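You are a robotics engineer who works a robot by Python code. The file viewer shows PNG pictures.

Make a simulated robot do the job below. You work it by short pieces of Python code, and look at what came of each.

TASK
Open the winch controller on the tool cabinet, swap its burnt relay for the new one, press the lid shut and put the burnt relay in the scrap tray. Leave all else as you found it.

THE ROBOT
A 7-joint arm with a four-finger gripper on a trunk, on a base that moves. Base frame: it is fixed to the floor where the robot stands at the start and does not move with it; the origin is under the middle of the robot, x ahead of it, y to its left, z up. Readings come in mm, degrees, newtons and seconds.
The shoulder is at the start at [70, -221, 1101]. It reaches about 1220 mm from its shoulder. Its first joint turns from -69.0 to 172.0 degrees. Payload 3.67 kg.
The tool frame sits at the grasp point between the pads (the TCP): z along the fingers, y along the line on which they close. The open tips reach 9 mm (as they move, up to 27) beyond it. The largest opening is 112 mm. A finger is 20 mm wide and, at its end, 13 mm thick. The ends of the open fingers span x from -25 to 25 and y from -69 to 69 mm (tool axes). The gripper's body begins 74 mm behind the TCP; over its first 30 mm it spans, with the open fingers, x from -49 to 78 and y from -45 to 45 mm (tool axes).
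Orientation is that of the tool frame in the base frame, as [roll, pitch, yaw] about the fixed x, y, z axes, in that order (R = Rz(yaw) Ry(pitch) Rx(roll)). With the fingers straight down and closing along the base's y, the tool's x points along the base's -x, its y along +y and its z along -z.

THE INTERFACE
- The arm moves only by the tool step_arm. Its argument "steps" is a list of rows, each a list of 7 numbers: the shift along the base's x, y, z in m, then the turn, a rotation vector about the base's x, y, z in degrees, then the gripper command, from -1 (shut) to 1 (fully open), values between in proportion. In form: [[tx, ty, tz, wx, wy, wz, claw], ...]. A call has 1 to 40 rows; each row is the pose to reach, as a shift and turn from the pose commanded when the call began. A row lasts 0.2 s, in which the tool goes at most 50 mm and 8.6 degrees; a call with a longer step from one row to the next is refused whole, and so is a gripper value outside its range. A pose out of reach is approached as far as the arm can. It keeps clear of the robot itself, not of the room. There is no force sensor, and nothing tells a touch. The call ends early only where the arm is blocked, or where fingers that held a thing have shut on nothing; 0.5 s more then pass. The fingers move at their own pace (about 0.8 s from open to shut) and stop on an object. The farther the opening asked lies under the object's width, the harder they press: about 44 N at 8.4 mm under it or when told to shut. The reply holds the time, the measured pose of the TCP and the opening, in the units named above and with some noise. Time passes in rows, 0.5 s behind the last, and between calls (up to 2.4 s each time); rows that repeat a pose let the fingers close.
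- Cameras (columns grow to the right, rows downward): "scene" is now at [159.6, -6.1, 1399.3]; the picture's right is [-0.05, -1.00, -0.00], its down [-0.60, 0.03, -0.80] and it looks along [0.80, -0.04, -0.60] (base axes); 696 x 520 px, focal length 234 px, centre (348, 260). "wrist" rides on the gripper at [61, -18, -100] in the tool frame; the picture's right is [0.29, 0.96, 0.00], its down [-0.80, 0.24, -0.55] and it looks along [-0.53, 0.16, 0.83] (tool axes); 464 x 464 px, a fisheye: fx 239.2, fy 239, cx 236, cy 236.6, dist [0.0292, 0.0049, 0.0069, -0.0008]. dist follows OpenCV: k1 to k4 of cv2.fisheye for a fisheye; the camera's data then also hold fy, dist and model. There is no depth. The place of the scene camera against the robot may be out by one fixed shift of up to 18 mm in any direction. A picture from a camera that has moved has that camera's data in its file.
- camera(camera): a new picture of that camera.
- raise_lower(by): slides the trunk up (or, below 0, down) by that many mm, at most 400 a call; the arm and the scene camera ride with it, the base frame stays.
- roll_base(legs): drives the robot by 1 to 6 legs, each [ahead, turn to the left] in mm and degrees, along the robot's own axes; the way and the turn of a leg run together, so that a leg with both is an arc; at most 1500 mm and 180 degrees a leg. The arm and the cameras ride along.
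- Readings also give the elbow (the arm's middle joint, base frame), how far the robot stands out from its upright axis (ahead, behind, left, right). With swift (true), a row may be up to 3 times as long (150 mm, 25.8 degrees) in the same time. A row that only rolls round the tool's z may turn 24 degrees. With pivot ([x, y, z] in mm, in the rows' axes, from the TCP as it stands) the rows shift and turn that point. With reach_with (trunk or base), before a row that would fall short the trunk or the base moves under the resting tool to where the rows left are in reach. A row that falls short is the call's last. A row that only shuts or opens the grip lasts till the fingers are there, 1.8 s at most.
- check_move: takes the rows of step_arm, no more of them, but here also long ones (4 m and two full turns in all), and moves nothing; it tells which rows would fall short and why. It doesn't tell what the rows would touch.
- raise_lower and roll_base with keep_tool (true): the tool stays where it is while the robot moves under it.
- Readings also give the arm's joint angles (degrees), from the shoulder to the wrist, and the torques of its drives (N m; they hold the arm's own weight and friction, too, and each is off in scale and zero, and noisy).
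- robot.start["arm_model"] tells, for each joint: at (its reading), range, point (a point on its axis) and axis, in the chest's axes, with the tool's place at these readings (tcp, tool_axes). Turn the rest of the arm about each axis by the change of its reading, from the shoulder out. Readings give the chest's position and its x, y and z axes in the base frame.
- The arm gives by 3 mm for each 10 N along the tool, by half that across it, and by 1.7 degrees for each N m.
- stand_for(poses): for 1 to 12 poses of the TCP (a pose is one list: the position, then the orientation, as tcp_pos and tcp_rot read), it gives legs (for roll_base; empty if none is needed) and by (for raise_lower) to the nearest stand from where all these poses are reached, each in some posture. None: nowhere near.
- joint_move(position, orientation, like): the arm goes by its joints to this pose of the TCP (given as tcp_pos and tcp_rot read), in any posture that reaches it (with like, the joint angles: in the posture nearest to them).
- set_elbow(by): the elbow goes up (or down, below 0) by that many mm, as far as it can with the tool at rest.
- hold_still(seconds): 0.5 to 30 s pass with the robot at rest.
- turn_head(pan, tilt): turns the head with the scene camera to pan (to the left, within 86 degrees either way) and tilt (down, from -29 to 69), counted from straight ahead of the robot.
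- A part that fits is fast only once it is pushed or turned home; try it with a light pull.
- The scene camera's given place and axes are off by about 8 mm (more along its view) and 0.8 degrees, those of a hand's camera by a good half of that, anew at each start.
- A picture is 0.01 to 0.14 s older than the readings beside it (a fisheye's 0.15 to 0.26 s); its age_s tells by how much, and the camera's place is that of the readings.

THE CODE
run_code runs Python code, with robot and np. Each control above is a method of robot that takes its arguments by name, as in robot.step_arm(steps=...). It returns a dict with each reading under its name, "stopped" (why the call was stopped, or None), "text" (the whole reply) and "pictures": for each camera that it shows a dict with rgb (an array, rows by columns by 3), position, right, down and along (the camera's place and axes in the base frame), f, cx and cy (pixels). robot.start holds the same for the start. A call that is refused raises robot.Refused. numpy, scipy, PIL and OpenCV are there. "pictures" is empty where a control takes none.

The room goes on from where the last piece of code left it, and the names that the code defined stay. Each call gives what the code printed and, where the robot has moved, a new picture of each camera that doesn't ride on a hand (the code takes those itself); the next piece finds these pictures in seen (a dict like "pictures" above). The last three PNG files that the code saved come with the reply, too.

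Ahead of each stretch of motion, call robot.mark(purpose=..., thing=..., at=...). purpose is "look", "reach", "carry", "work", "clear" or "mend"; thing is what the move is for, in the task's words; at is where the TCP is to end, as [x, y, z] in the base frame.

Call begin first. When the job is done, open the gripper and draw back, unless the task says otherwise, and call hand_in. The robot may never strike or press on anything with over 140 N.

Request:
begin()

```text
The code runs in /workdir/runs/start0.
t: 0.0
tcp_pos: [621.2, 140.2, 1211.7]
tcp_rot: [180.0, 0.0, -179.9]
width: 112.1
joint angles: [161.4, -5.9, 36.6, 93.8, -6.9, -68.0, 39.1]
joint torques: [31.24, 15.53, 1.79, -15.33, -0.25, 0.09, -0.15]
elbow: [262.1, -146.3, 1580.2]
trunk travel left (down, up): [-549.0, 291.0]
robot x, y, heading: [-1.7, 1.4, 0.1]
stands out: [686.0, 280.0, 300.0, 300.0]
chest position: [1.8, 0.2, 1101.1]
chest axes: [[1.0, 0.0, -0.0001], [0.0, 1.0, 0.0001], [0.0001, -0.0001, 1.0]]
head pan, tilt: [-3.1, 37.1]
at 0 s; pictures: scene
```

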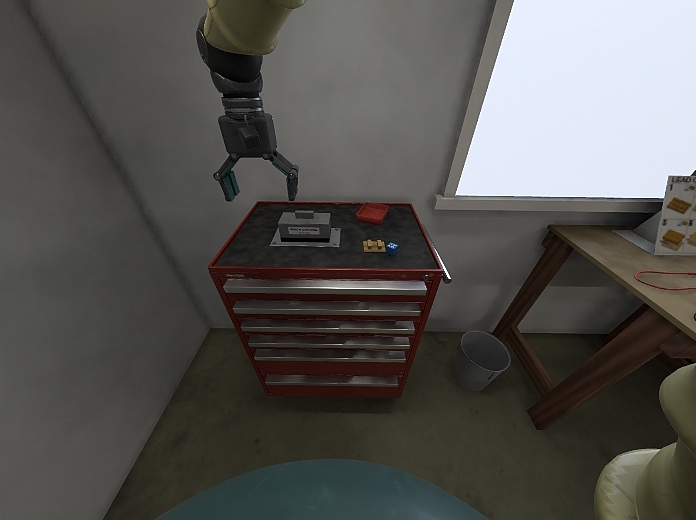

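```python
from PIL import Image
import cv2
print(robot.start.keys())
for k,v in robot.start.items():
    if k not in('pictures','text'): print(k,v)
s=robot.camera(camera='scene')['pictures']['scene']
w=robot.camera(camera='wrist')['pictures']['wrist']
for p in (s,w):
    print({k:v for k,v in p.items() if k!='rgb'})
def crop(p,box,sc,name):
    im=Image.fromarray(p['rgb'] if isinstance(p,dict) else p).crop(box)
    im=im.resize((int(im.width*sc),int(im.height*sc)),Image.LANCZOS); im.save(name)
crop(s,(240,180,440,290),6,'a.png')
crop(w,(0,0,464,464),2,'b.png')
```

```text
dict_keys(['stopped', 'text', 't', 'tcp_pos', 'tcp_rot', 'width', 'joint angles', 'joint torques', 'elbow', 'trunk travel left (down, up)', 'robot x, y, heading', 'stands out', 'chest position', 'chest axes', 'head pan, tilt', 'pictures', 'arm_model'])
stopped None
t 0.0
tcp_pos [621.2, 140.2, 1211.7]
tcp_rot [180.0, 0.0, -179.9]
width 112.1
joint angles [161.4, -5.9, 36.6, 93.8, -6.9, -68.0, 39.1]
joint torques [31.24, 15.53, 1.79, -15.33, -0.25, 0.09, -0.15]
elbow [262.1, -146.3, 1580.2]
trunk travel left (down, up) [-549.0, 291.0]
robot x, y, heading [-1.7, 1.4, 0.1]
stands out [686.0, 280.0, 300.0, 300.0]
chest position [1.8, 0.2, 1101.1]
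chest axes [[1.0, 0.0, -0.0001], [0.0, 1.0, 0.0001], [0.0001, -0.0001, 1.0]]
head pan, tilt [-3.1, 37.1]
arm_model {'at': [161.43, -5.88, 36.58, 93.76, -6.93, -67.99, 39.11], 'range': [[-66.0, 170.0], [-23.0, 147.0], [-147.0, 147.0], [2.0, 144.0], [-164.0, 164.0], [-115.0, 115.0], [-172.0, 172.0]], 'point': [[69.8, -136.0, 0.1], [69.8, -221.4, 0.1], [119.2, -205.4, 147.2], [261.6, -146.4, 479.0], [385.5, -51.4, 455.1], [620.3, 139.5, 332.8], [620.3, 139.5, 277.8]], 'axis': [[0.0, -1.0, 0.0001], [0.948, 0.0, -0.3183], [0.3167, 0.1025, 0.943], [-0.5911, 0.7988, 0.1117], [0.7195, 0.5848, -0.3746], [0.6308, -0.776, 0.0003], [0.0003, -0.0001, -1.0]], 'slides': [False, False, False, False, False, False, False], 'tcp': [620.4, 139.4, 111.3], 'tool_axes': [[-1.0, 0.0, -0.0003], [0.0, 1.0, -0.0001], [0.0003, -0.0001, -1.0]]}
{'position': array([ 159.6,   -6.1, 1399.3]), 'right': array([-5.490e-02, -9.985e-01, -1.000e-04]), 'down': array([-0.6023,  0.0332, -0.7976]), 'along': array([ 0.7964, -0.0437, -0.6032]), 'f': 234.1, 'cx': 348.0, 'cy': 260.0, 'age_s': 0.045}
{'position': array([ 559.8,  121.4, 1310.7]), 'right': array([-2.876e-01,  9.577e-01,  3.000e-04]), 'down': array([0.7972, 0.2393, 0.5543]), 'along': array([ 0.5308,  0.1596, -0.8323]), 'f': 239.2, 'cx': 236.0, 'cy': 236.6, 'fy': 239.0, 'dist': array([ 0.0292,  0.0049,  0.0069, -0.0008]), 'model': 'fisheye', 'age_s': 0.188}
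at 0 s; pictures: a.png, b.png
```

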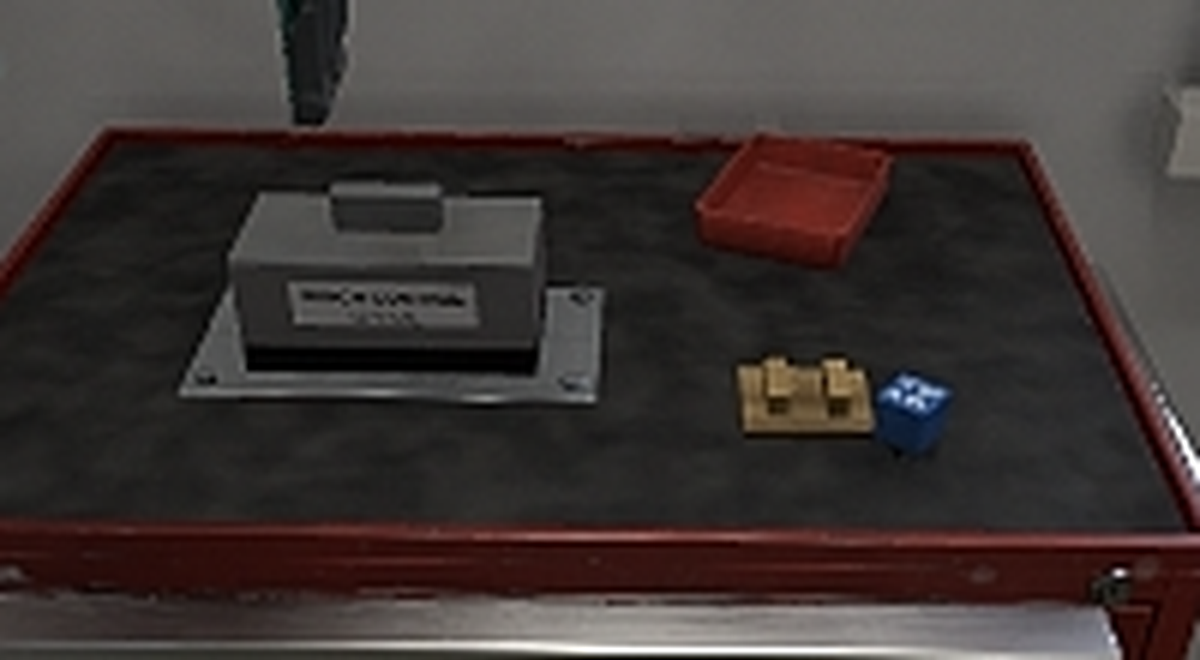

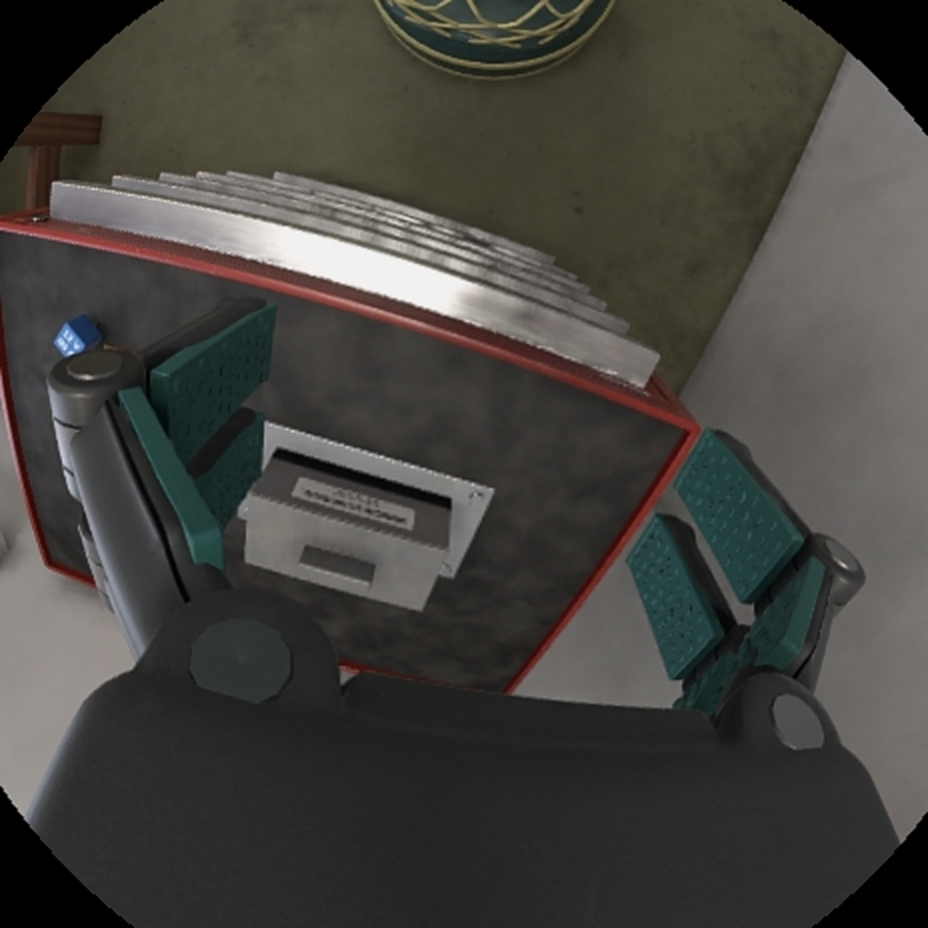

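```python
from PIL import ImageDraw
from scipy.spatial.transform import Rotation as Rot
def ray(p,u,v):
    if p.get('model')=='fisheye':
        x=(u-p['cx'])/p['f']; y=(v-p['cy'])/p['fy']; td=np.hypot(x,y); t=td; k=p['dist']
        for i in range(30): t=td/(1+k[0]*t**2+k[1]*t**4+k[2]*t**6+k[3]*t**8)
        d=np.array([x/td*np.sin(t),y/td*np.sin(t),np.cos(t)])
    else:
        d=np.array([(u-p['cx'])/p['f'],(v-p['cy'])/p['f'],1])
    d=d[0]*p['right']+d[1]*p['down']+d[2]*p['along']
    return np.array(p['position'],float),d/np.linalg.norm(d)
def proj(p,X):
    d=np.array(X,float)-p['position']; x,y,z=d@p['right'],d@p['down'],d@p['along']
    if p.get('model')=='fisheye':
        r=np.hypot(x,y); t=np.arctan2(r,z); k=p['dist']; td=t*(1+k[0]*t**2+k[1]*t**4+k[2]*t**6+k[3]*t**8)
        return np.stack([p['cx']+p['f']*td*x/r,p['cy']+p['fy']*td*y/r],-1)
    return np.stack([p['cx']+p['f']*x/z,p['cy']+p['f']*y/z],-1)
def onz(p,u,v,z):
    o,d=ray(p,u,v); return o+d*(z-o[2])/d[2]
def tri(*obs):
    A=np.zeros((3,3));b=np.zeros(3);R=[]
    for p,u,v in obs:
        o,d=ray(p,u,v);M=np.eye(3)-np.outer(d,d);A+=M;b+=M@o;R.append((o,M))
    X=np.linalg.solve(A,b); return X.round(1),[round(float(np.linalg.norm(M@(X-o))),1) for o,M in R]
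def snap(c,n=6):
    ps=[robot.camera(camera=c)['pictures'][c] for i in range(n)]
    p=dict(ps[-1]); p['rgb']=np.mean([q['rgb'].astype(float) for q in ps],0).round().astype(np.uint8)
    for k in('position','right','down','along'): p[k]=np.mean([q[k] for q in ps],0)
    return p
def zoom(p,box,sc,name,step=10,pts=None,gamma=1.0,lines=None):
    a=p['rgb']
    if gamma!=1: a=(255*(a/255.)**gamma).astype(np.uint8)
    im=Image.fromarray(a).crop(box); im=im.resize((int(im.width*sc),int(im.height*sc)),Image.BICUBIC)
    d=ImageDraw.Draw(im)
    T=lambda u,v:((u-box[0]+.5)*sc,(v-box[1]+.5)*sc)
    for u in range(-(-box[0]//step)*step,box[2],step):
        x=T(u,0)[0]; d.line([x,0,x,8],fill='yellow'); d.text((x+2,8),str(u),fill='yellow')
        for v in range(-(-box[1]//step)*step,box[3],step):
            x,y=T(u,v); d.point([(x,y),(x+1,y),(x,y+1),(x-1,y),(x,y-1)],fill='yellow')
    for v in range(-(-box[1]//step)*step,box[3],step):
        y=T(0,v)[1]; d.line([0,y,8,y],fill='yellow'); d.text((10,y-5),str(v),fill='yellow')
    if pts is not None:
        for X in pts:
            x,y=T(*proj(p,X)); d.ellipse([x-3,y-3,x+3,y+3],outline='magenta')
    if lines is not None:
        for A,B in lines:
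            q=[T(*proj(p,np.array(A)*(1-t)+np.array(B)*t)) for t in np.linspace(0,1,10)]
            d.line(q,fill='cyan')
    im.save(name)
s0=snap('scene');w0=snap('wrist')
zoom(s0,(260,190,410,270),9,'a.png',gamma=.7)
zoom(w0,(100,195,260,320),7,'b.png')
print('cab FL',tri((s0,208.5,267),(w0,349,214)))
print('cab BR',tri((s0,411,204),(w0,23,283)))
```

```text
cab FL (array([ 662.6,  334.6, 1009.6]), [2.0, 2.0])
cab BR (array([1081.7, -324.1,  983.8]), [4.5, 4.5])
at 0 s; pictures: a.png, b.png
```

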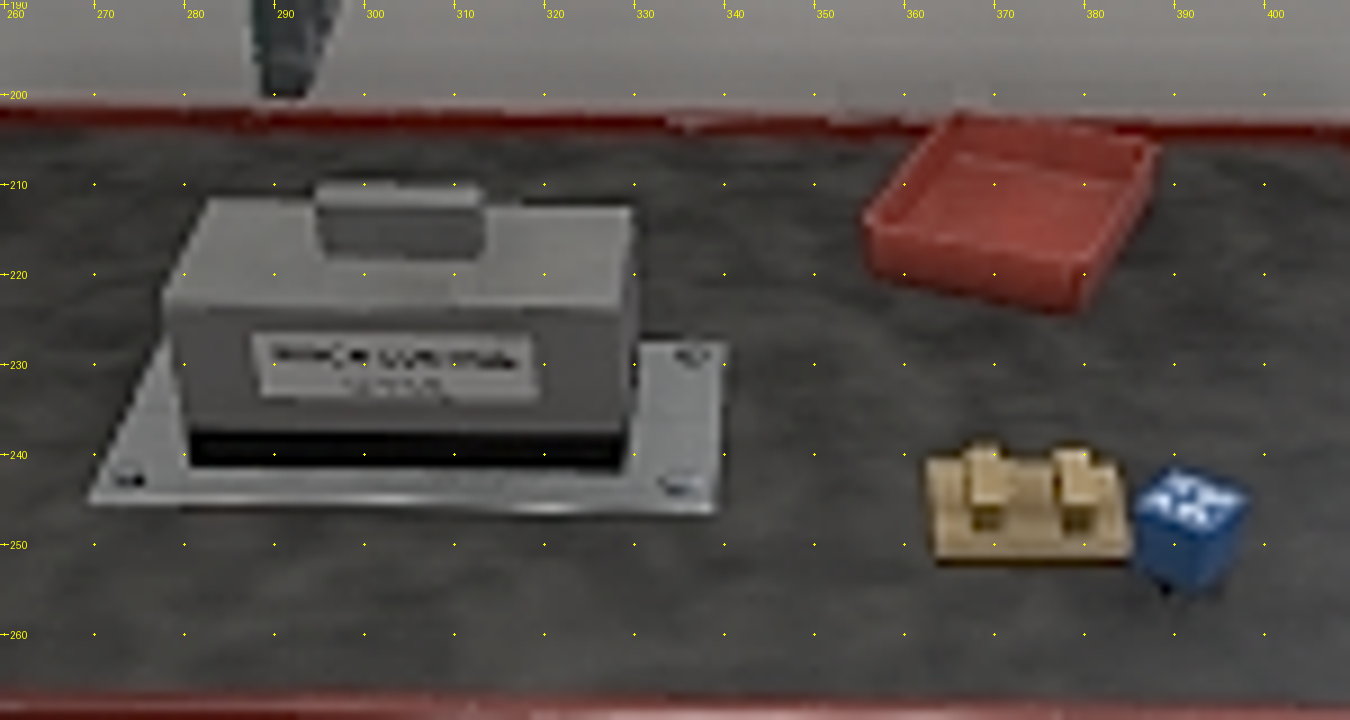

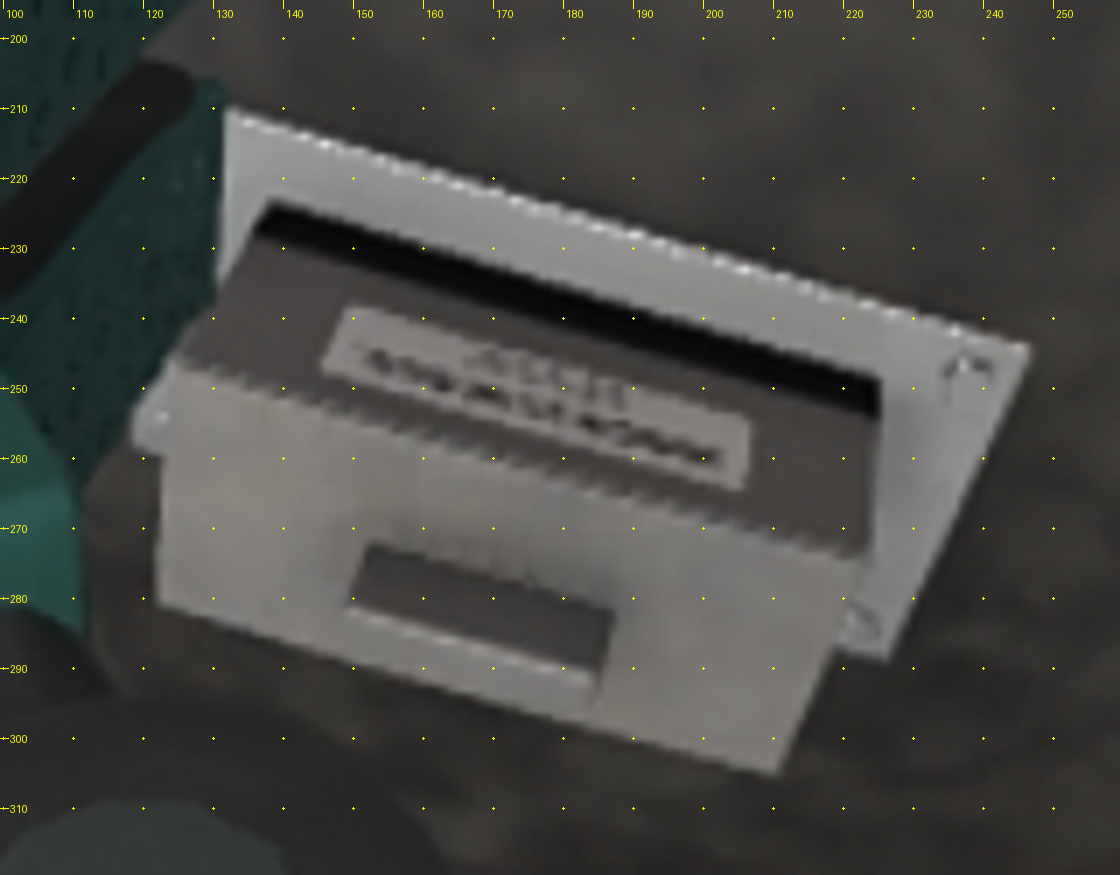

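```python
P={'plateFL':((269.3,245.2),(246.8,244.3)),'plateFR':((339.1,246.3),(131.8,209.8)),'plateBR':((340.2,227.7),(117.5,257.5)),
'lidFL':((277.6,222.7),(223.6,274.5)),'lidFR':((328.6,223.7),(123.5,245.5)),'lidBL':((282.9,211.7),(210.8,305.2)),'lidBR':((329.8,212.6),(121.8,280.6)),
'finFLt':((294.4,212.2),(184.5,290.8)),'finFRt':((313,212.5),(149,280.7)),'finFLb':((295.5,218.2),(187.4,282)),'finFRb':((313.4,218.5),(152,272)),
'baseFL':((280.7,241.3),(225.4,249)),'baseFR':((328.8,242),(138.3,223)),'relay':((392,244.8),(33.5,170.5))}
for k,(a,b) in P.items(): print(k,tri((s0,*a),(w0,*b)))
zoom(w0,(10,140,80,200),14,'b.png')
```

```text
plateFL (array([ 760.9,  198.8, 1009.6]), [0.5, 0.5])
plateFR (array([774.4,  -3.5, 981.8]), [10.2, 10.2])
plateBR (array([867.2, -15.1, 999.8]), [4.3, 4.3])
lidFL (array([ 771. ,  165.4, 1078.4]), [2.4, 2.4])
lidFR (array([ 780.1,   20.9, 1063.1]), [4.7, 4.7])
lidBL (array([ 835.7,  161.6, 1081.1]), [3.6, 3.6])
lidBR (array([ 852.9,   17.6, 1063.4]), [4.8, 4.8])
finFLt (array([ 803.5,  119.8, 1093.5]), [3.0, 3.0])
finFRt (array([ 811.6,   67.2, 1085.5]), [4.7, 4.7])
finFLb (array([ 808.8,  120.7, 1071.1]), [3.5, 3.5])
finFRb (array([ 812.2,   67.2, 1066. ]), [3.8, 3.8])
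baseFL (array([ 778.7,  168.5, 1010.7]), [1.3, 1.3])
baseFR (array([ 779.4,   22.6, 1000.6]), [3.2, 3.2])
relay (array([ 719.2, -162.6, 1021.7]), [3.8, 3.8])
at 0 s; pictures: b.png
```

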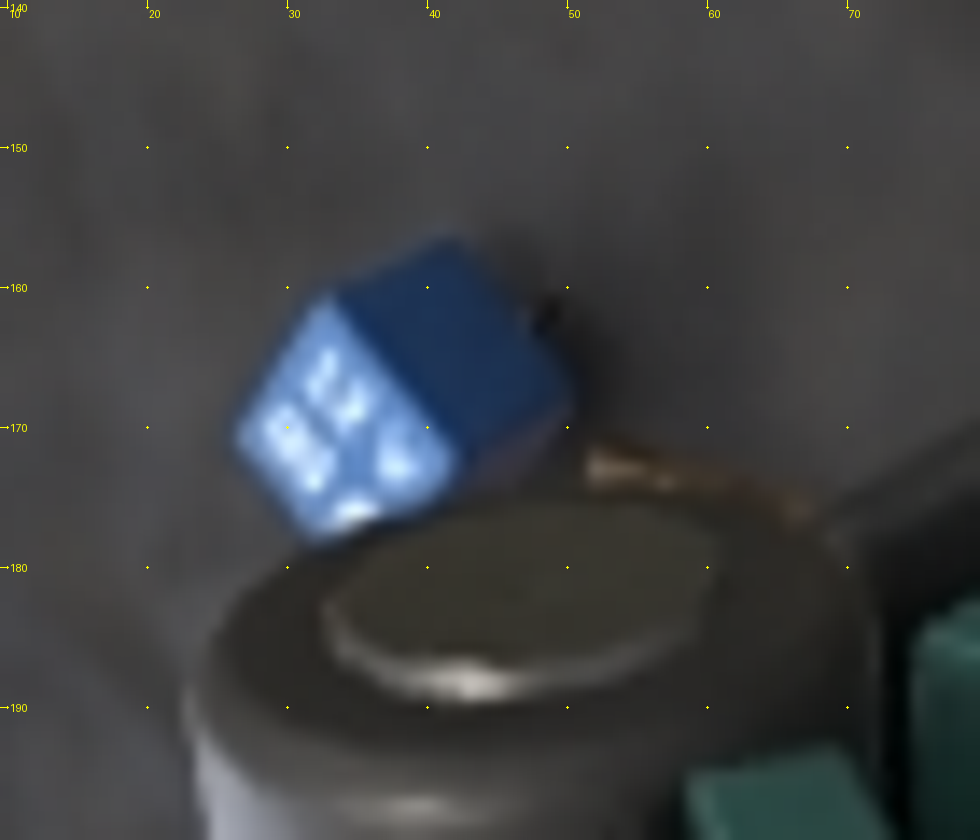

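```python
for k,(u,v,z) in {'trayFL':(356.3,220,1000),'trayFR':(379,224.5,1000),'trayBLtop':(365.5,202.3,1025),'trayBRtop':(388.3,205.5,1025),'trayFLtop':(355.3,213.5,1025),'trayFRtop':(379.5,218,1025),'woodFL':(363.5,252.3,1000),'woodFR':(385.5,252.3,1000),'woodBL':(362.2,240.6,1005),'cabBL':(257,202,1010),'cabBR':(411,204,1010),'cabFR':(442,270,1010),'cabFL':(208.5,267,1010)}.items(): print(k,onz(s0,u,v,z).round())
for th in (90,-90):
    print(robot.check_move(steps=[[.194,-.047,-.06,0,0,th,0],[.194,-.047,-.125,0,0,th,0],[.194,-.047,-.05,0,0,th,0],[.34,-.047,-.05,0,0,th,0],[.34,-.047,-.145,0,0,th,0]])['text'])
```

```text
trayFL [ 927.  -79. 1000.]
trayFR [ 889. -156. 1000.]
trayBLtop [1026. -123. 1025.]
trayBRtop [ 991. -206. 1025.]
trayFLtop [ 929.  -75. 1025.]
trayFRtop [ 889. -156. 1025.]
woodFL [ 722.  -83. 1000.]
woodFR [ 718. -148. 1000.]
woodBL [ 778.  -85. 1005.]
cabBL [1088.  317. 1010.]
cabBR [1033. -308. 1010.]
cabFR [ 617. -277. 1010.]
cabFL [ 663.  337. 1010.]
every row is in reach
every row is in reach
at 0 s; pictures: scene
```

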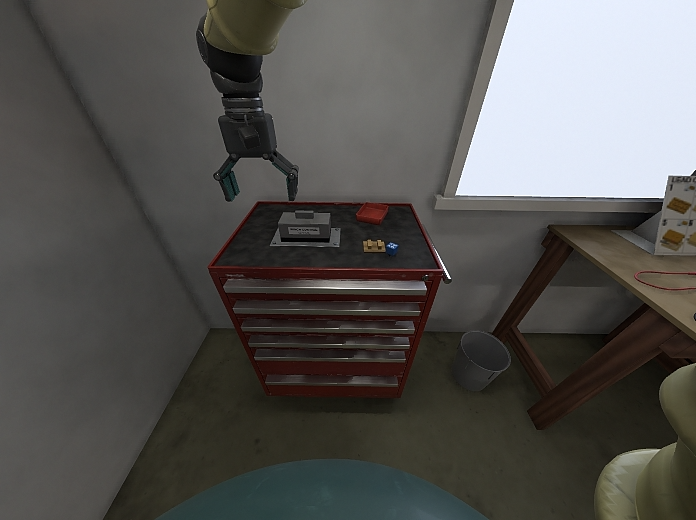

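```python
def snap(c,n=6):
    rs=[robot.camera(camera=c) for i in range(n)]; ps=[r['pictures'][c] for r in rs]
    p=dict(ps[-1]); p['rgb']=np.mean([q['rgb'].astype(float) for q in ps],0).round().astype(np.uint8)
    for k in('position','right','down','along'): p[k]=np.mean([q[k] for q in ps],0)
    if 'tcp_pos' in rs[0]:
        p['tcp']=np.mean([r['tcp_pos'] for r in rs],0); p['R']=Rot.from_euler('xyz',[r['tcp_rot'] for r in rs],degrees=True).mean().as_matrix()
        p['width']=np.mean([r['width'] for r in rs]); p['sd']=np.std([r['tcp_pos'] for r in rs],0)
    return p
w0=snap('wrist',10); print({k:v for k,v in w0.items() if k!='rgb'})
cmd=np.array([620.4,139.8,1212.0,0.0,112.0])  # x,y,z,yaw,opening
def g(wd): return float(np.clip(wd/56-1,-1,1))
def show(r): print({k:r.get(k) for k in('stopped','t','tcp_pos','tcp_rot','width','joint angles','joint torques','chest position')})
def plan(wps,v=35.,wv=7.,blend=0.):
    pts=[cmd.copy()]+[np.array(w,float) for w in wps]
    dense=[pts[0]]
    for i in range(1,len(pts)):
        a,b=pts[i-1],pts[i]
        if i<len(pts)-1 and blend>0:
            c=pts[i+1]; la=np.linalg.norm((b-a)[:3]); lc=np.linalg.norm((c-b)[:3])
            p0=b+(a-b)*min(.45,blend/max(la,1e-6)); p1=b+(c-b)*min(.45,blend/max(lc,1e-6))
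            for t in np.linspace(0,1,12): dense.append((1-t)**2*p0+2*t*(1-t)*b+t*t*p1)
        else: dense.append(b)
    D=np.array(dense); d=np.diff(D,axis=0)
    c=np.r_[0,np.cumsum(np.maximum(np.linalg.norm(d[:,:3],axis=1)/v,np.abs(d[:,3])/wv)+1e-9)]
    n=int(np.ceil(c[-1]+1)); wt=np.ones(n)
    if n>2: wt[0]=wt[-1]=.5
    s=np.cumsum(wt)/wt.sum()*c[-1]
    return np.stack([np.interp(s,c,D[:,k]) for k in range(5)],1)
def run(Q):
    global cmd
    rows=[[*((q[:3]-cmd[:3])/1000),0,0,q[3]-cmd[3],g(q[4])] for q in np.array(Q,float)]
    r=robot.step_arm(steps=[[float(x) for x in row] for row in rows]); cmd=np.array(Q[-1],float); show(r); print('cmd',cmd)
    if r['stopped']: print(r['text'])
    return r
def go(*wps,**k): return run(plan(wps,**k))
def grip(wd): q=cmd.copy(); q[4]=wd; return run([q])
robot.mark(purpose='reach',thing='winch controller lid',at=[812,93,1145])
r=go([812,93,1145,-92,56])
w1=snap('wrist',10); s1=snap('scene')
zoom(w1,(0,0,464,464),2.4,'a.png',step=40)
```

```text
{'position': array([ 559.8,  121.4, 1310.7]), 'right': array([-2.876e-01,  9.577e-01,  3.000e-04]), 'down': array([0.7972, 0.2393, 0.5543]), 'along': array([ 0.5308,  0.1596, -0.8323]), 'f': 239.2, 'cx': 236.0, 'cy': 236.6, 'fy': 239.0, 'dist': array([ 0.0292,  0.0049,  0.0069, -0.0008]), 'model': 'fisheye', 'age_s': 0.188}
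{'stopped': None, 't': 4.0, 'tcp_pos': [812.9, 91.2, 1145.3], 'tcp_rot': [-179.9, 0.0, 88.2], 'width': 57.6, 'joint angles': [145.2, -12.8, 19.6, 72.9, -1.2, -70.5, 115.5], 'joint torques': [45.07, 15.03, -0.36, -15.83, -0.27, 0.11, -0.17], 'chest position': [1.8, 0.4, 1100.7]}
cmd [ 812.   93. 1145.  -92.   56.]
at 4 s; pictures: scene, a.png
```

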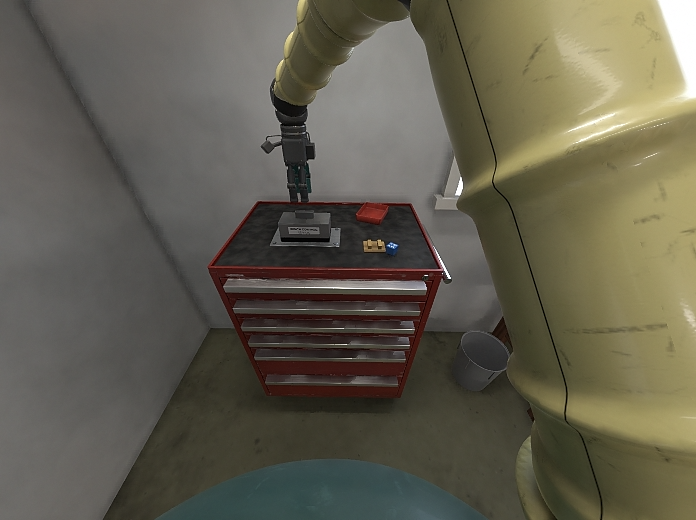

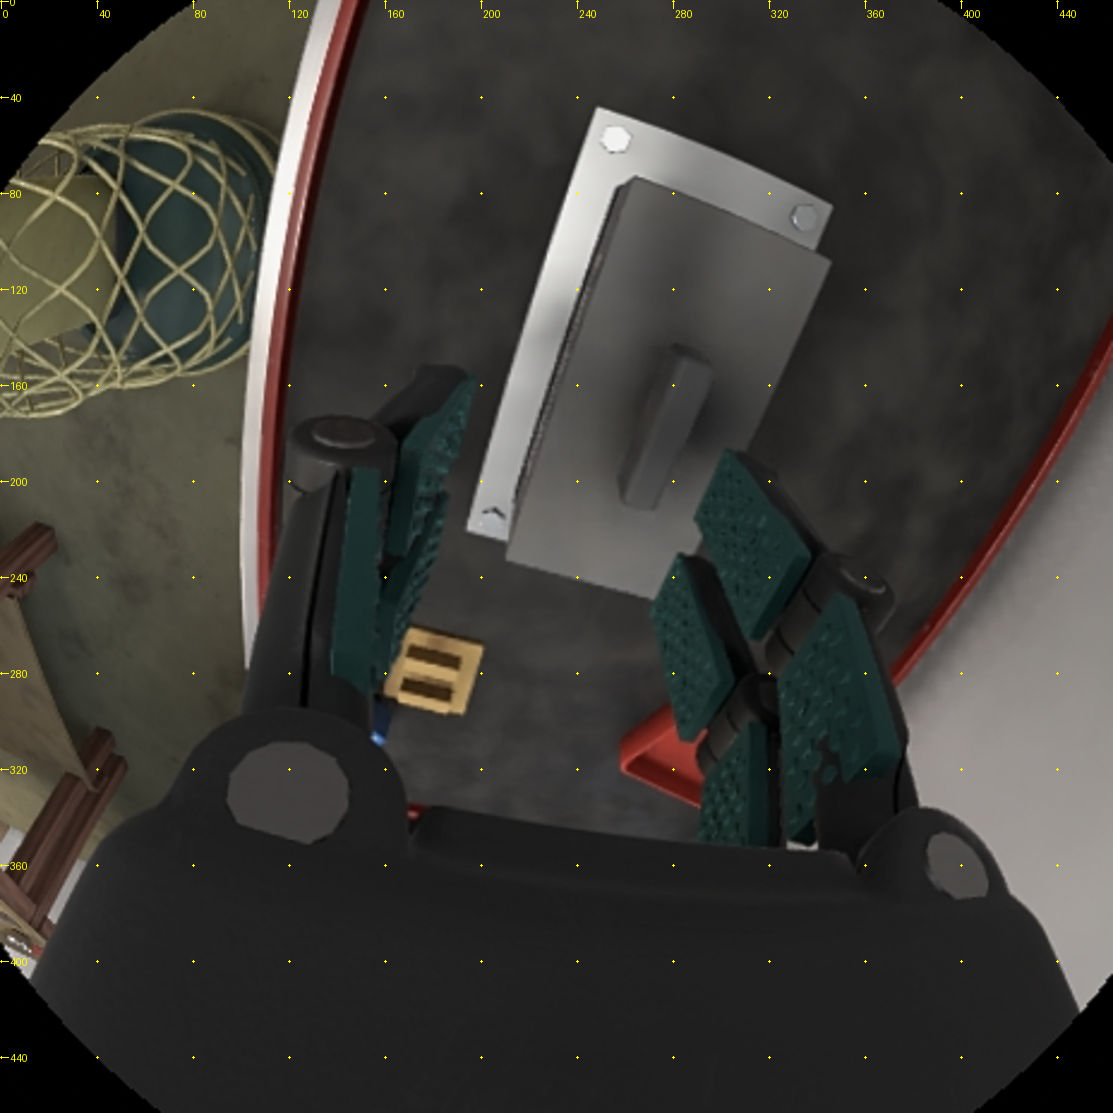

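```python
print({k:v for k,v in w1.items() if k!='rgb'})
print(robot.camera(camera='wrist')['text'])
zoom(w1,(230,30,360,170),8,'a.png',gamma=.8)
zoom(w1,(150,140,350,320),6,'b.png',gamma=.7)
zoom(w0,(60,130,430,350),3.6,'c.png',gamma=.7,step=20)
```

```text
{'position': array([ 795.3,  153.1, 1244.2]), 'right': array([ 0.9662,  0.2579, -0.003 ]), 'down': array([ 0.2164, -0.8041,  0.5537]), 'along': array([ 0.1403, -0.5356, -0.8327]), 'f': 239.2, 'cx': 236.0, 'cy': 236.6, 'fy': 239.0, 'dist': array([ 0.0292,  0.0049,  0.0069, -0.0008]), 'model': 'fisheye', 'age_s': 0.182}
taken
at 4 s; pictures: a.png, b.png, c.png
```

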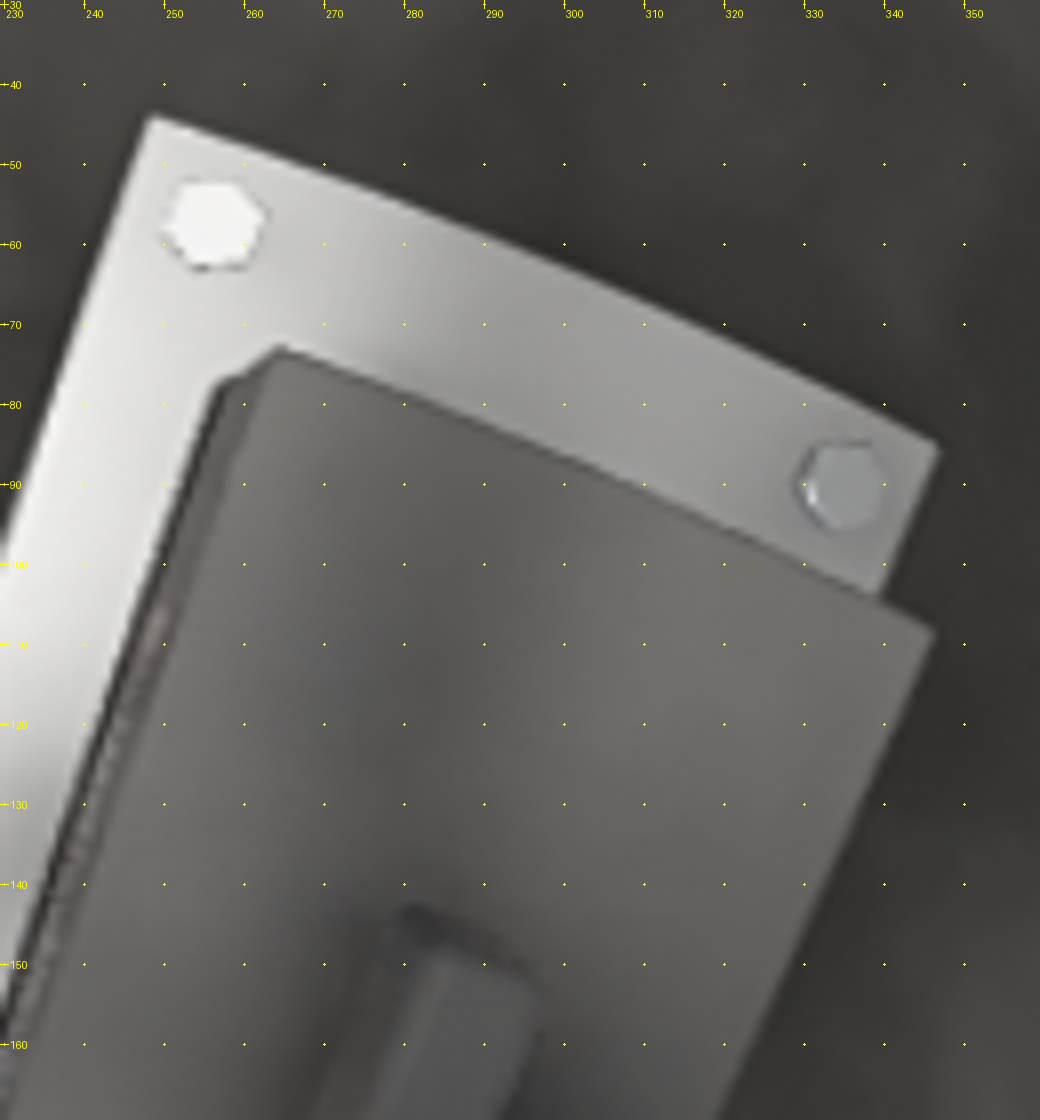

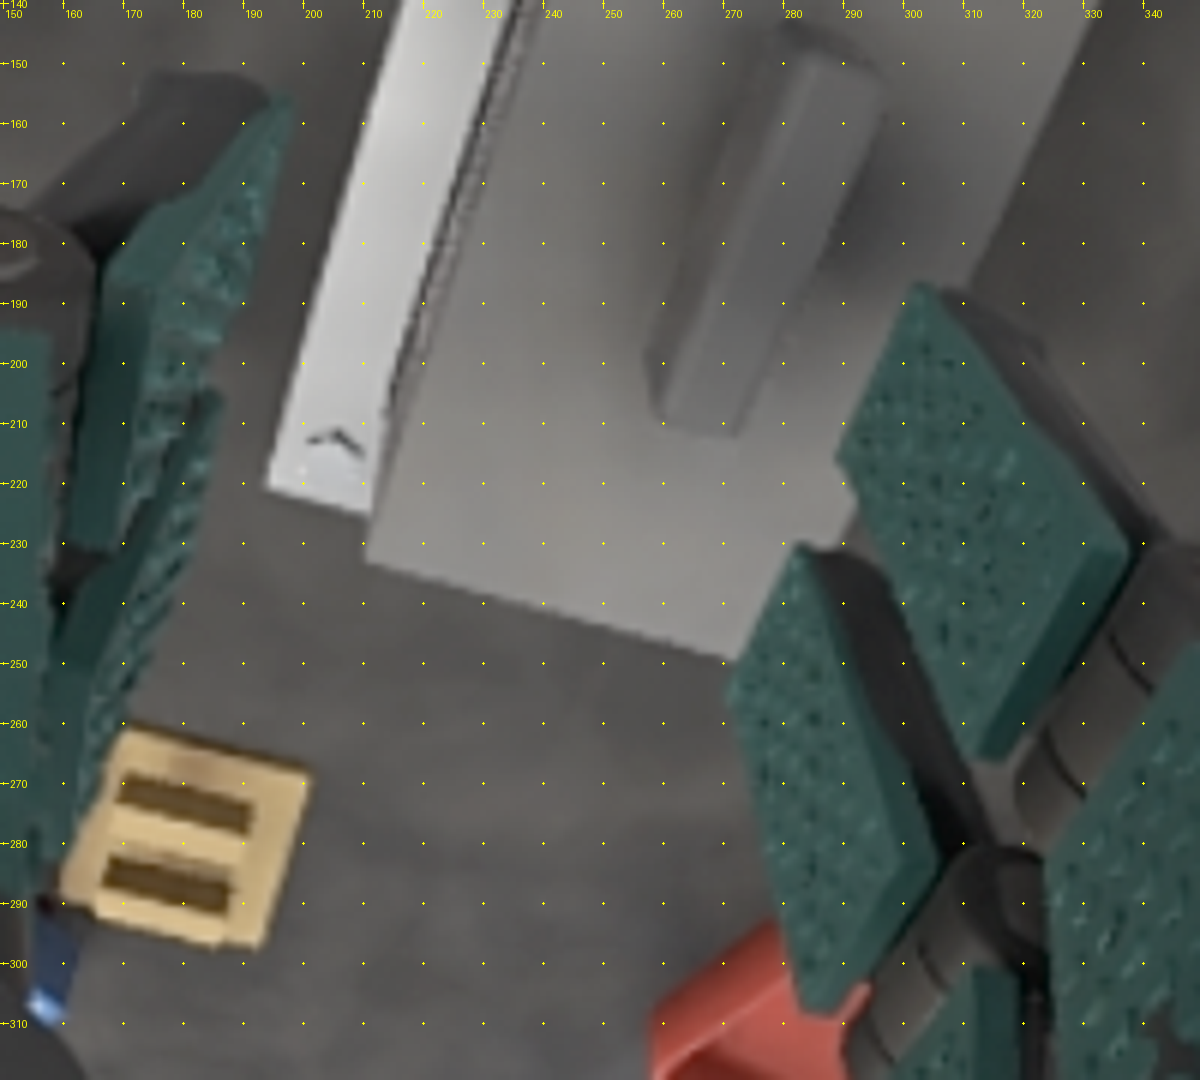

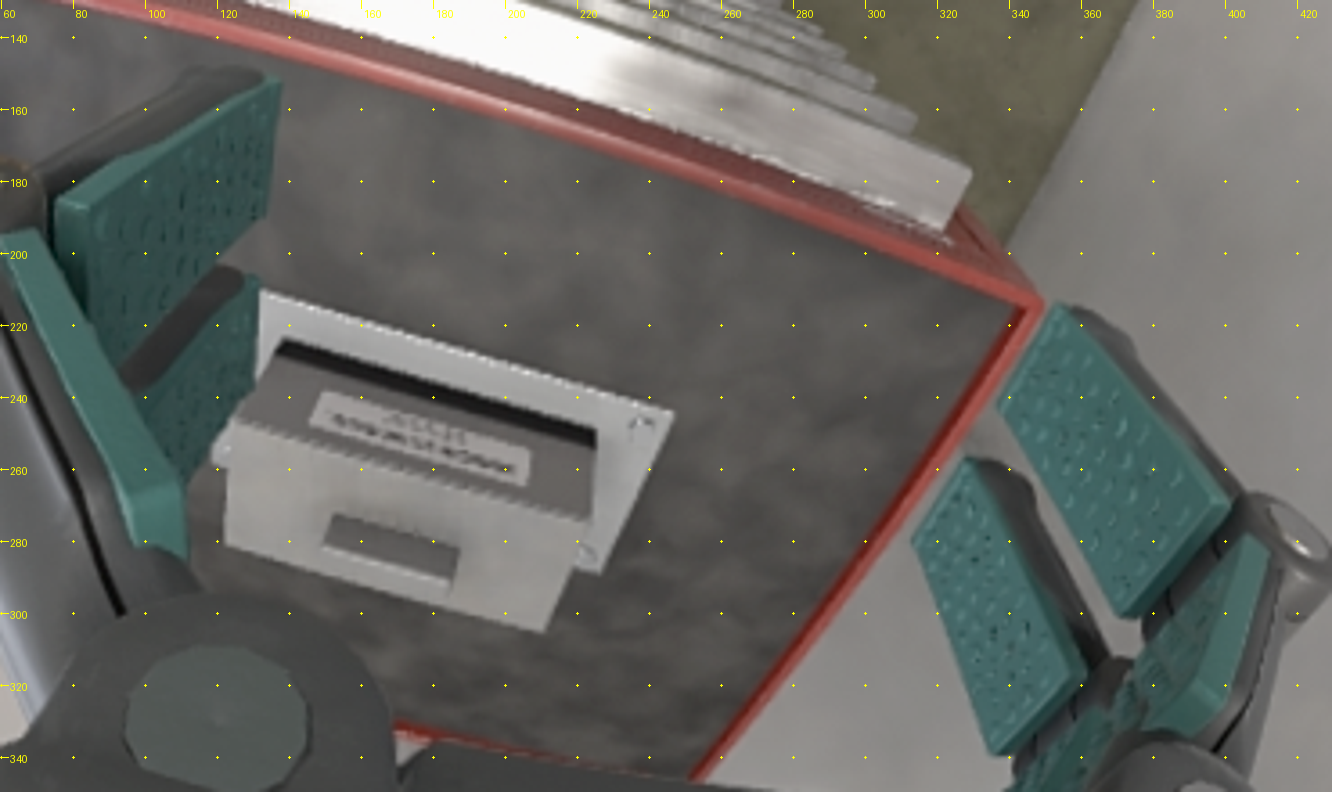

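```python
from scipy.optimize import least_squares
def orth(M):
    U,_,V=np.linalg.svd(M); return U@V
Rct=orth(np.array([[0.2876,0.9577,0],[-0.7972,0.2393,-0.5543],[-0.5308,0.1596,0.8323]]).T); tct=np.array([60.8,-18.2,-99.8])
def toolpose(p):
    Rc=orth(np.stack([p['right'],p['down'],p['along']],1)); R=Rc@Rct.T; return p['position']-R@tct,R
def cor(p,c,tool=False):
    T,R=(np.zeros(3),np.eye(3)) if tool else toolpose(p)
    Rc=R@Rot.from_rotvec(np.radians(c[3:6])).as_matrix()@Rct
    q=dict(p); q['position']=T+R@(tct+c[:3]); q['right'],q['down'],q['along']=Rc.T; return q
for p in (w0,w1): T,R=toolpose(p); print(T,Rot.from_matrix(R).as_euler('xyz',degrees=True))
# pad tip corners: (view, x index, side, u, v)
padobs=[(0,0,1,352.7,214),(0,1,1,336.3,241.5),(0,2,1,327.5,256.3),(0,3,1,313,279),(0,0,-1,137.8,152),(0,1,-1,133.6,189),(0,2,-1,131.8,206.5),
(1,0,1,301.5,186.3),(1,1,1,288.6,215.5),(1,2,1,282,229.8),(1,3,1,270.3,254.5),(1,0,-1,198.6,155.5),(1,1,-1,190.5,188),(1,2,-1,186.5,205),(1,3,-1,181,233)]
def rect(cx,cy,yaw,hx,hy,z,sx,sy):
    a=np.radians(yaw); return np.array([cx+sx*hx*np.cos(a)-sy*hy*np.sin(a),cy+sx*hx*np.sin(a)+sy*hy*np.cos(a),z])
W=[w0,w1]
boxobs=[(0,'p',-1,1,246.8,244.3),(0,'p',-1,-1,131.8,209.8),(0,'p',1,-1,117.5,257.5),(0,'p',1,1,226.3,289),
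(0,'l',-1,1,223.6,274.5),(0,'l',-1,-1,123.5,245.5),(0,'l',1,1,210.8,305.2),(0,'l',1,-1,121.8,280.6),(0,'f',-1,1,184.5,290.8),(0,'f',-1,-1,149,280.7),(0,'fb',-1,1,187.4,282),(0,'fb',-1,-1,152,272),
(1,'p',-1,1,248.2,43.6),(1,'p',1,1,347.2,85.3),(1,'p',-1,-1,193.8,220.8),(1,'l',-1,1,264.5,72.6),(1,'l',1,1,346.4,108.2),(1,'l',-1,-1,210.2,233),(1,'f',-1,1,284,147.5),(1,'f',1,1,297.5,153),(1,'f',-1,-1,260,210.5),(1,'f',1,-1,272,213),(1,'fb',-1,1,279.5,142)]
boxobs=[o for o in boxobs if o[:4]!=(0,'p',-1,-1)]
def res(x):
    c=x[:6]; cx,cy,yaw,px,py,pz,lx,ly,lz,fx,fy,fz,xo,xi,z0,z1,h1=x[6:]
    r=list(c[:3]/3)+list(c[3:]/.4)+[(xo-24.5)/1,(xi-5.5)/1,(z0-9)/1,(h1-28.6)/.5]
    ct=cor(w0,c,True); C=[cor(p,c) for p in W]
    for i,k,sd,u,v in padobs: r+=list((proj(ct,[[xo,xi,-xi,-xo][k],sd*[56,h1][i],[z0,z1][i]])-[u,v])/1.0)
    for i,k,sx,sy,u,v in boxobs:
        h={'p':(px,py,pz),'l':(lx,ly,lz),'f':(fx,fy,fz),'fb':(fx,fy,lz)}[k]
        r+=list((proj(C[i],rect(cx,cy,yaw,*h,sx,sy))-[u,v])/(1 if k[0]=='f' else .6))
    return np.array(r)
x0=np.r_[np.zeros(6),815,93,-2,52,100,1000,35,73,1070,7,27,1090,25,5,9,22,28.6]
f=least_squares(res,x0); np.set_printoptions(precision=2,suppress=True,linewidth=160)
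print(f.x); print(np.sqrt(np.diag(np.linalg.inv(f.jac.T@f.jac)))); print(f.fun); cal=f.x[:6].copy()
```

```text
[ 620.59569399  139.61433793 1210.89999255] [ 1.79991769e+02 -2.47209108e-03 -1.80000000e+02]
[ 811.29006247   91.75454844 1144.35525314] [-1.79815308e+02  1.26272330e-02  8.82290893e+01]
[  -2.01   -1.58    3.57   -0.18    0.22   -0.1   845.52   93.46   -2.87   60.02  115.38  959.39   38.92   81.09 1030.74    5.74   29.07 1053.88   24.39
    5.26    8.6    24.75   28.95]
[0.43 0.36 1.02 0.13 0.15 0.14 0.56 0.39 0.2  0.57 0.86 2.37 0.4  0.51 1.78 0.38 0.39 1.79 0.26 0.21 0.95 1.14 0.23]
[-0.67 -0.53  1.19 -0.46  0.55 -0.24 -0.11 -0.24 -0.4   0.71 -0.15 -0.41 -0.18  0.41 -0.03 -0.24 -0.29  0.18 -0.18 -0.54 -0.31 -0.58 -0.1   0.28  0.19  0.14
 -0.02 -0.11 -0.22  0.23  0.01 -0.33 -0.11  0.3   0.13  0.66  0.43  0.23  0.2  -0.54  0.73 -0.34  0.77  1.1  -0.24 -0.76  0.38  0.49 -0.03  1.12 -0.62 -0.51
 -0.38 -0.38  0.36  0.16 -0.29  0.19 -0.32 -1.35  0.56 -1.05  0.44 -0.09 -0.27  0.14 -0.19  0.53 -0.37 -0.16  0.19  0.28 -0.17  0.21  0.83  0.33  0.34 -0.23
 -0.59 -0.91 -0.56  0.22  0.38  0.21]
at 4 s; pictures: none, as the robot has not moved
```

```python
T,R=toolpose(w1)
tips=[T+R@np.array([x,y,24.7]) for x in(-24.4,-5.3,5.3,24.4) for y in(-29,29)]
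B=f.x[6:18]
lidp=[rect(*B[:3],*B[6:9],a,b) for a in(-1,1) for b in(-1,1)]+[rect(*B[:3],*B[3:6],a,b) for a in(-1,1) for b in(-1,1)]
zoom(s1,(250,150,360,260),9,'a.png',pts=tips+lidp,gamma=.7)
T,R=toolpose(w0)
tips0=[T+R@np.array([x,y,9]) for x in(-24.4,-5.3,5.3,24.4) for y in(-56,56)]
zoom(s0,(200,150,310,220),9,'b.png',pts=tips0,gamma=.7)
print(s0['position'],s1['position'],s1['along'])
```

```text
[ 159.6   -6.1 1399.3] [ 159.8   -5.9 1398.9] [ 0.8  -0.04 -0.6 ]
at 4 s; pictures: a.png, b.png
```

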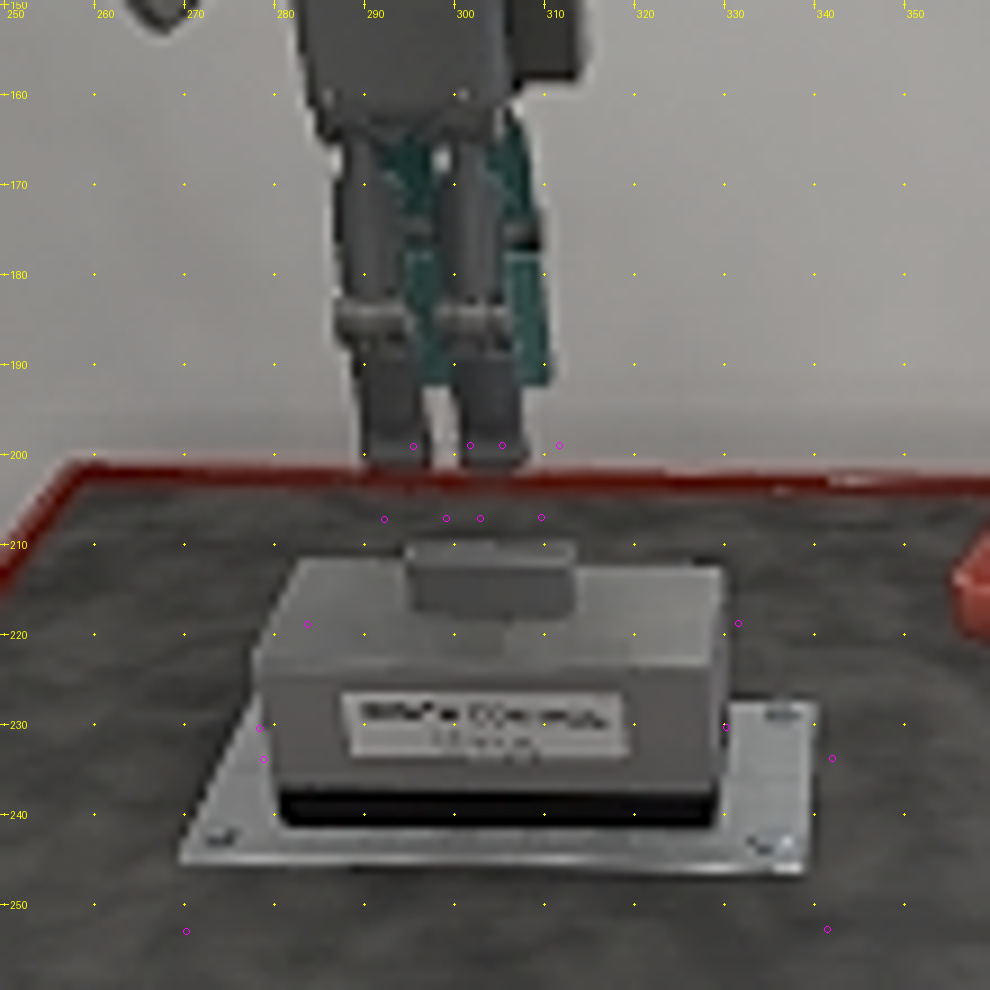

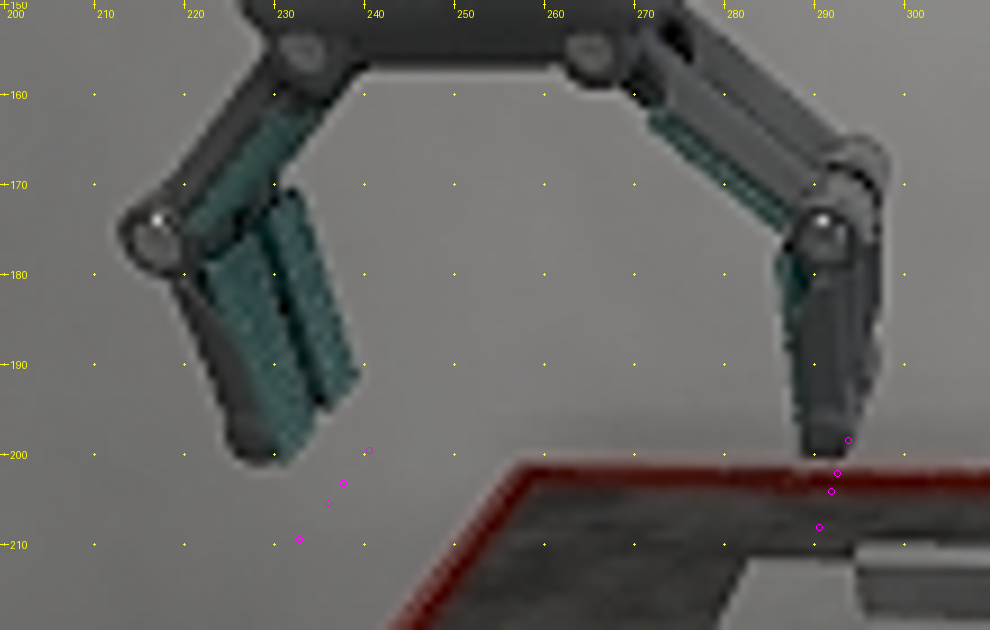

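```python
def cors(p,c):
    q=dict(p); q['position']=p['position']+c[:3]; M=Rot.from_rotvec(np.radians(c[3:])).as_matrix()
    for k in('right','down','along'): q[k]=M@p[k]
    return q
so=[(lidp[0],(328.6,223.7)),(lidp[1],(277.6,222.7)),(lidp[2],(329.8,212.6)),(lidp[3],(282.9,211.7)),(lidp[4],(339.1,246.3)),(lidp[5],(269.3,245.2)),(lidp[6],(340.2,227.7)),
(tips[1],(310.7,192.2)),(tips0[1],(239.5,191.5)),(tips0[3],(236.3,195.2)),(tips0[7],(231.3,201.2))]
fs=least_squares(lambda c:np.r_[c[:3]/12,c[3:]/.6,np.concatenate([(proj(cors(s0,c),X)-uv)/.5 for X,uv in so])],np.zeros(6)); cs=fs.x; print(cs,fs.fun)
S0=cors(s0,cs)
for k,(u,v,z) in {'trayFL':(356.3,220,956),'trayFR':(379,224.5,956),'trayBLtop':(365.5,202.3,984),'trayBRtop':(388.3,205.5,984),'trayFLtop':(355.3,213.5,984),'trayFRtop':(379.5,218,984),'woodFL':(363.5,252.3,956),'woodFR':(385.5,252.3,956),'woodBL':(362.2,240.6,960),'cabBL':(257,202,966),'cabBR':(411,204,966),'cabFR':(442,270,966),'cabFL':(208.5,267,966)}.items(): print(k,onz(S0,u,v,z).round())
print('relay',tri((S0,392,244.8),(cor(w0,cal),33.5,170.5)))
robot.mark(purpose='reach',thing='winch controller lid',at=[845.5,93.5,1061])
r=go([846,94.6,1092,-93.1,44],v=25)
w2=snap('wrist',10)
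def box_lines(cx,cy,yaw,hx,hy,z):
    c=[rect(cx,cy,yaw,hx,hy,z,*s) for s in((-1,-1),(1,-1),(1,1),(-1,1))]; return [(c[i],c[(i+1)%4]) for i in range(4)]
def tp(p): T,R=toolpose(p); e=Rot.from_matrix(R@np.diag([-1,1,-1])).as_euler('xyz',degrees=True); print('tool',T,e); return T,e
tp(w2)
zoom(cor(w2,cal),(130,0,400,330),3.6,'a.png',step=20,gamma=.7,pts=lidp+[rect(*B[:3],*B[9:12],a,b) for a in(-1,1) for b in(-1,1)])
```

```text
[-12.51  -9.16   1.85  -0.46   1.24   0.61] [-1.04 -0.76  0.15 -0.77  2.06  1.01 -0.29  0.09 -0.64  0.99  0.55 -0.32 -0.22  0.45  0.5  -0.27 -0.28  0.42  0.57 -0.38 -0.69  0.22 -0.29 -0.06  0.28 -0.34
  0.48 -0.37]
trayFL [961. -88. 956.]
trayFR [ 924. -172.  956.]
trayBLtop [1061. -133.  984.]
trayBRtop [1028. -223.  984.]
trayFLtop [961. -83. 984.]
trayFRtop [ 923. -171.  984.]
woodFL [748. -96. 956.]
woodFR [ 746. -166.  956.]
woodBL [809. -97. 960.]
cabBL [1115.  333.  966.]
cabBR [1079. -333.  966.]
cabFR [ 642. -310.  966.]
cabFL [678. 357. 966.]
relay (array([ 729.4, -178.8,  995.7]), [0.4, 0.4])
{'stopped': None, 't': 6.2, 'tcp_pos': [842.7, 94.4, 1093.5], 'tcp_rot': [179.9, 0.0, 87.2], 'width': 43.0, 'joint angles': [139.9, -14.2, 17.6, 69.8, -1.2, -67.9, 115.8], 'joint torques': [48.62, 13.98, -0.58, -16.33, -0.19, 0.08, -0.07], 'chest position': [1.8, 0.2, 1100.7]}
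cmd [ 846.    94.6 1092.   -93.1   44. ]
tool [ 844.21   95.67 1092.2 ] [  0.15  -0.05 -92.85]
at 6 s; pictures: scene, a.png
```

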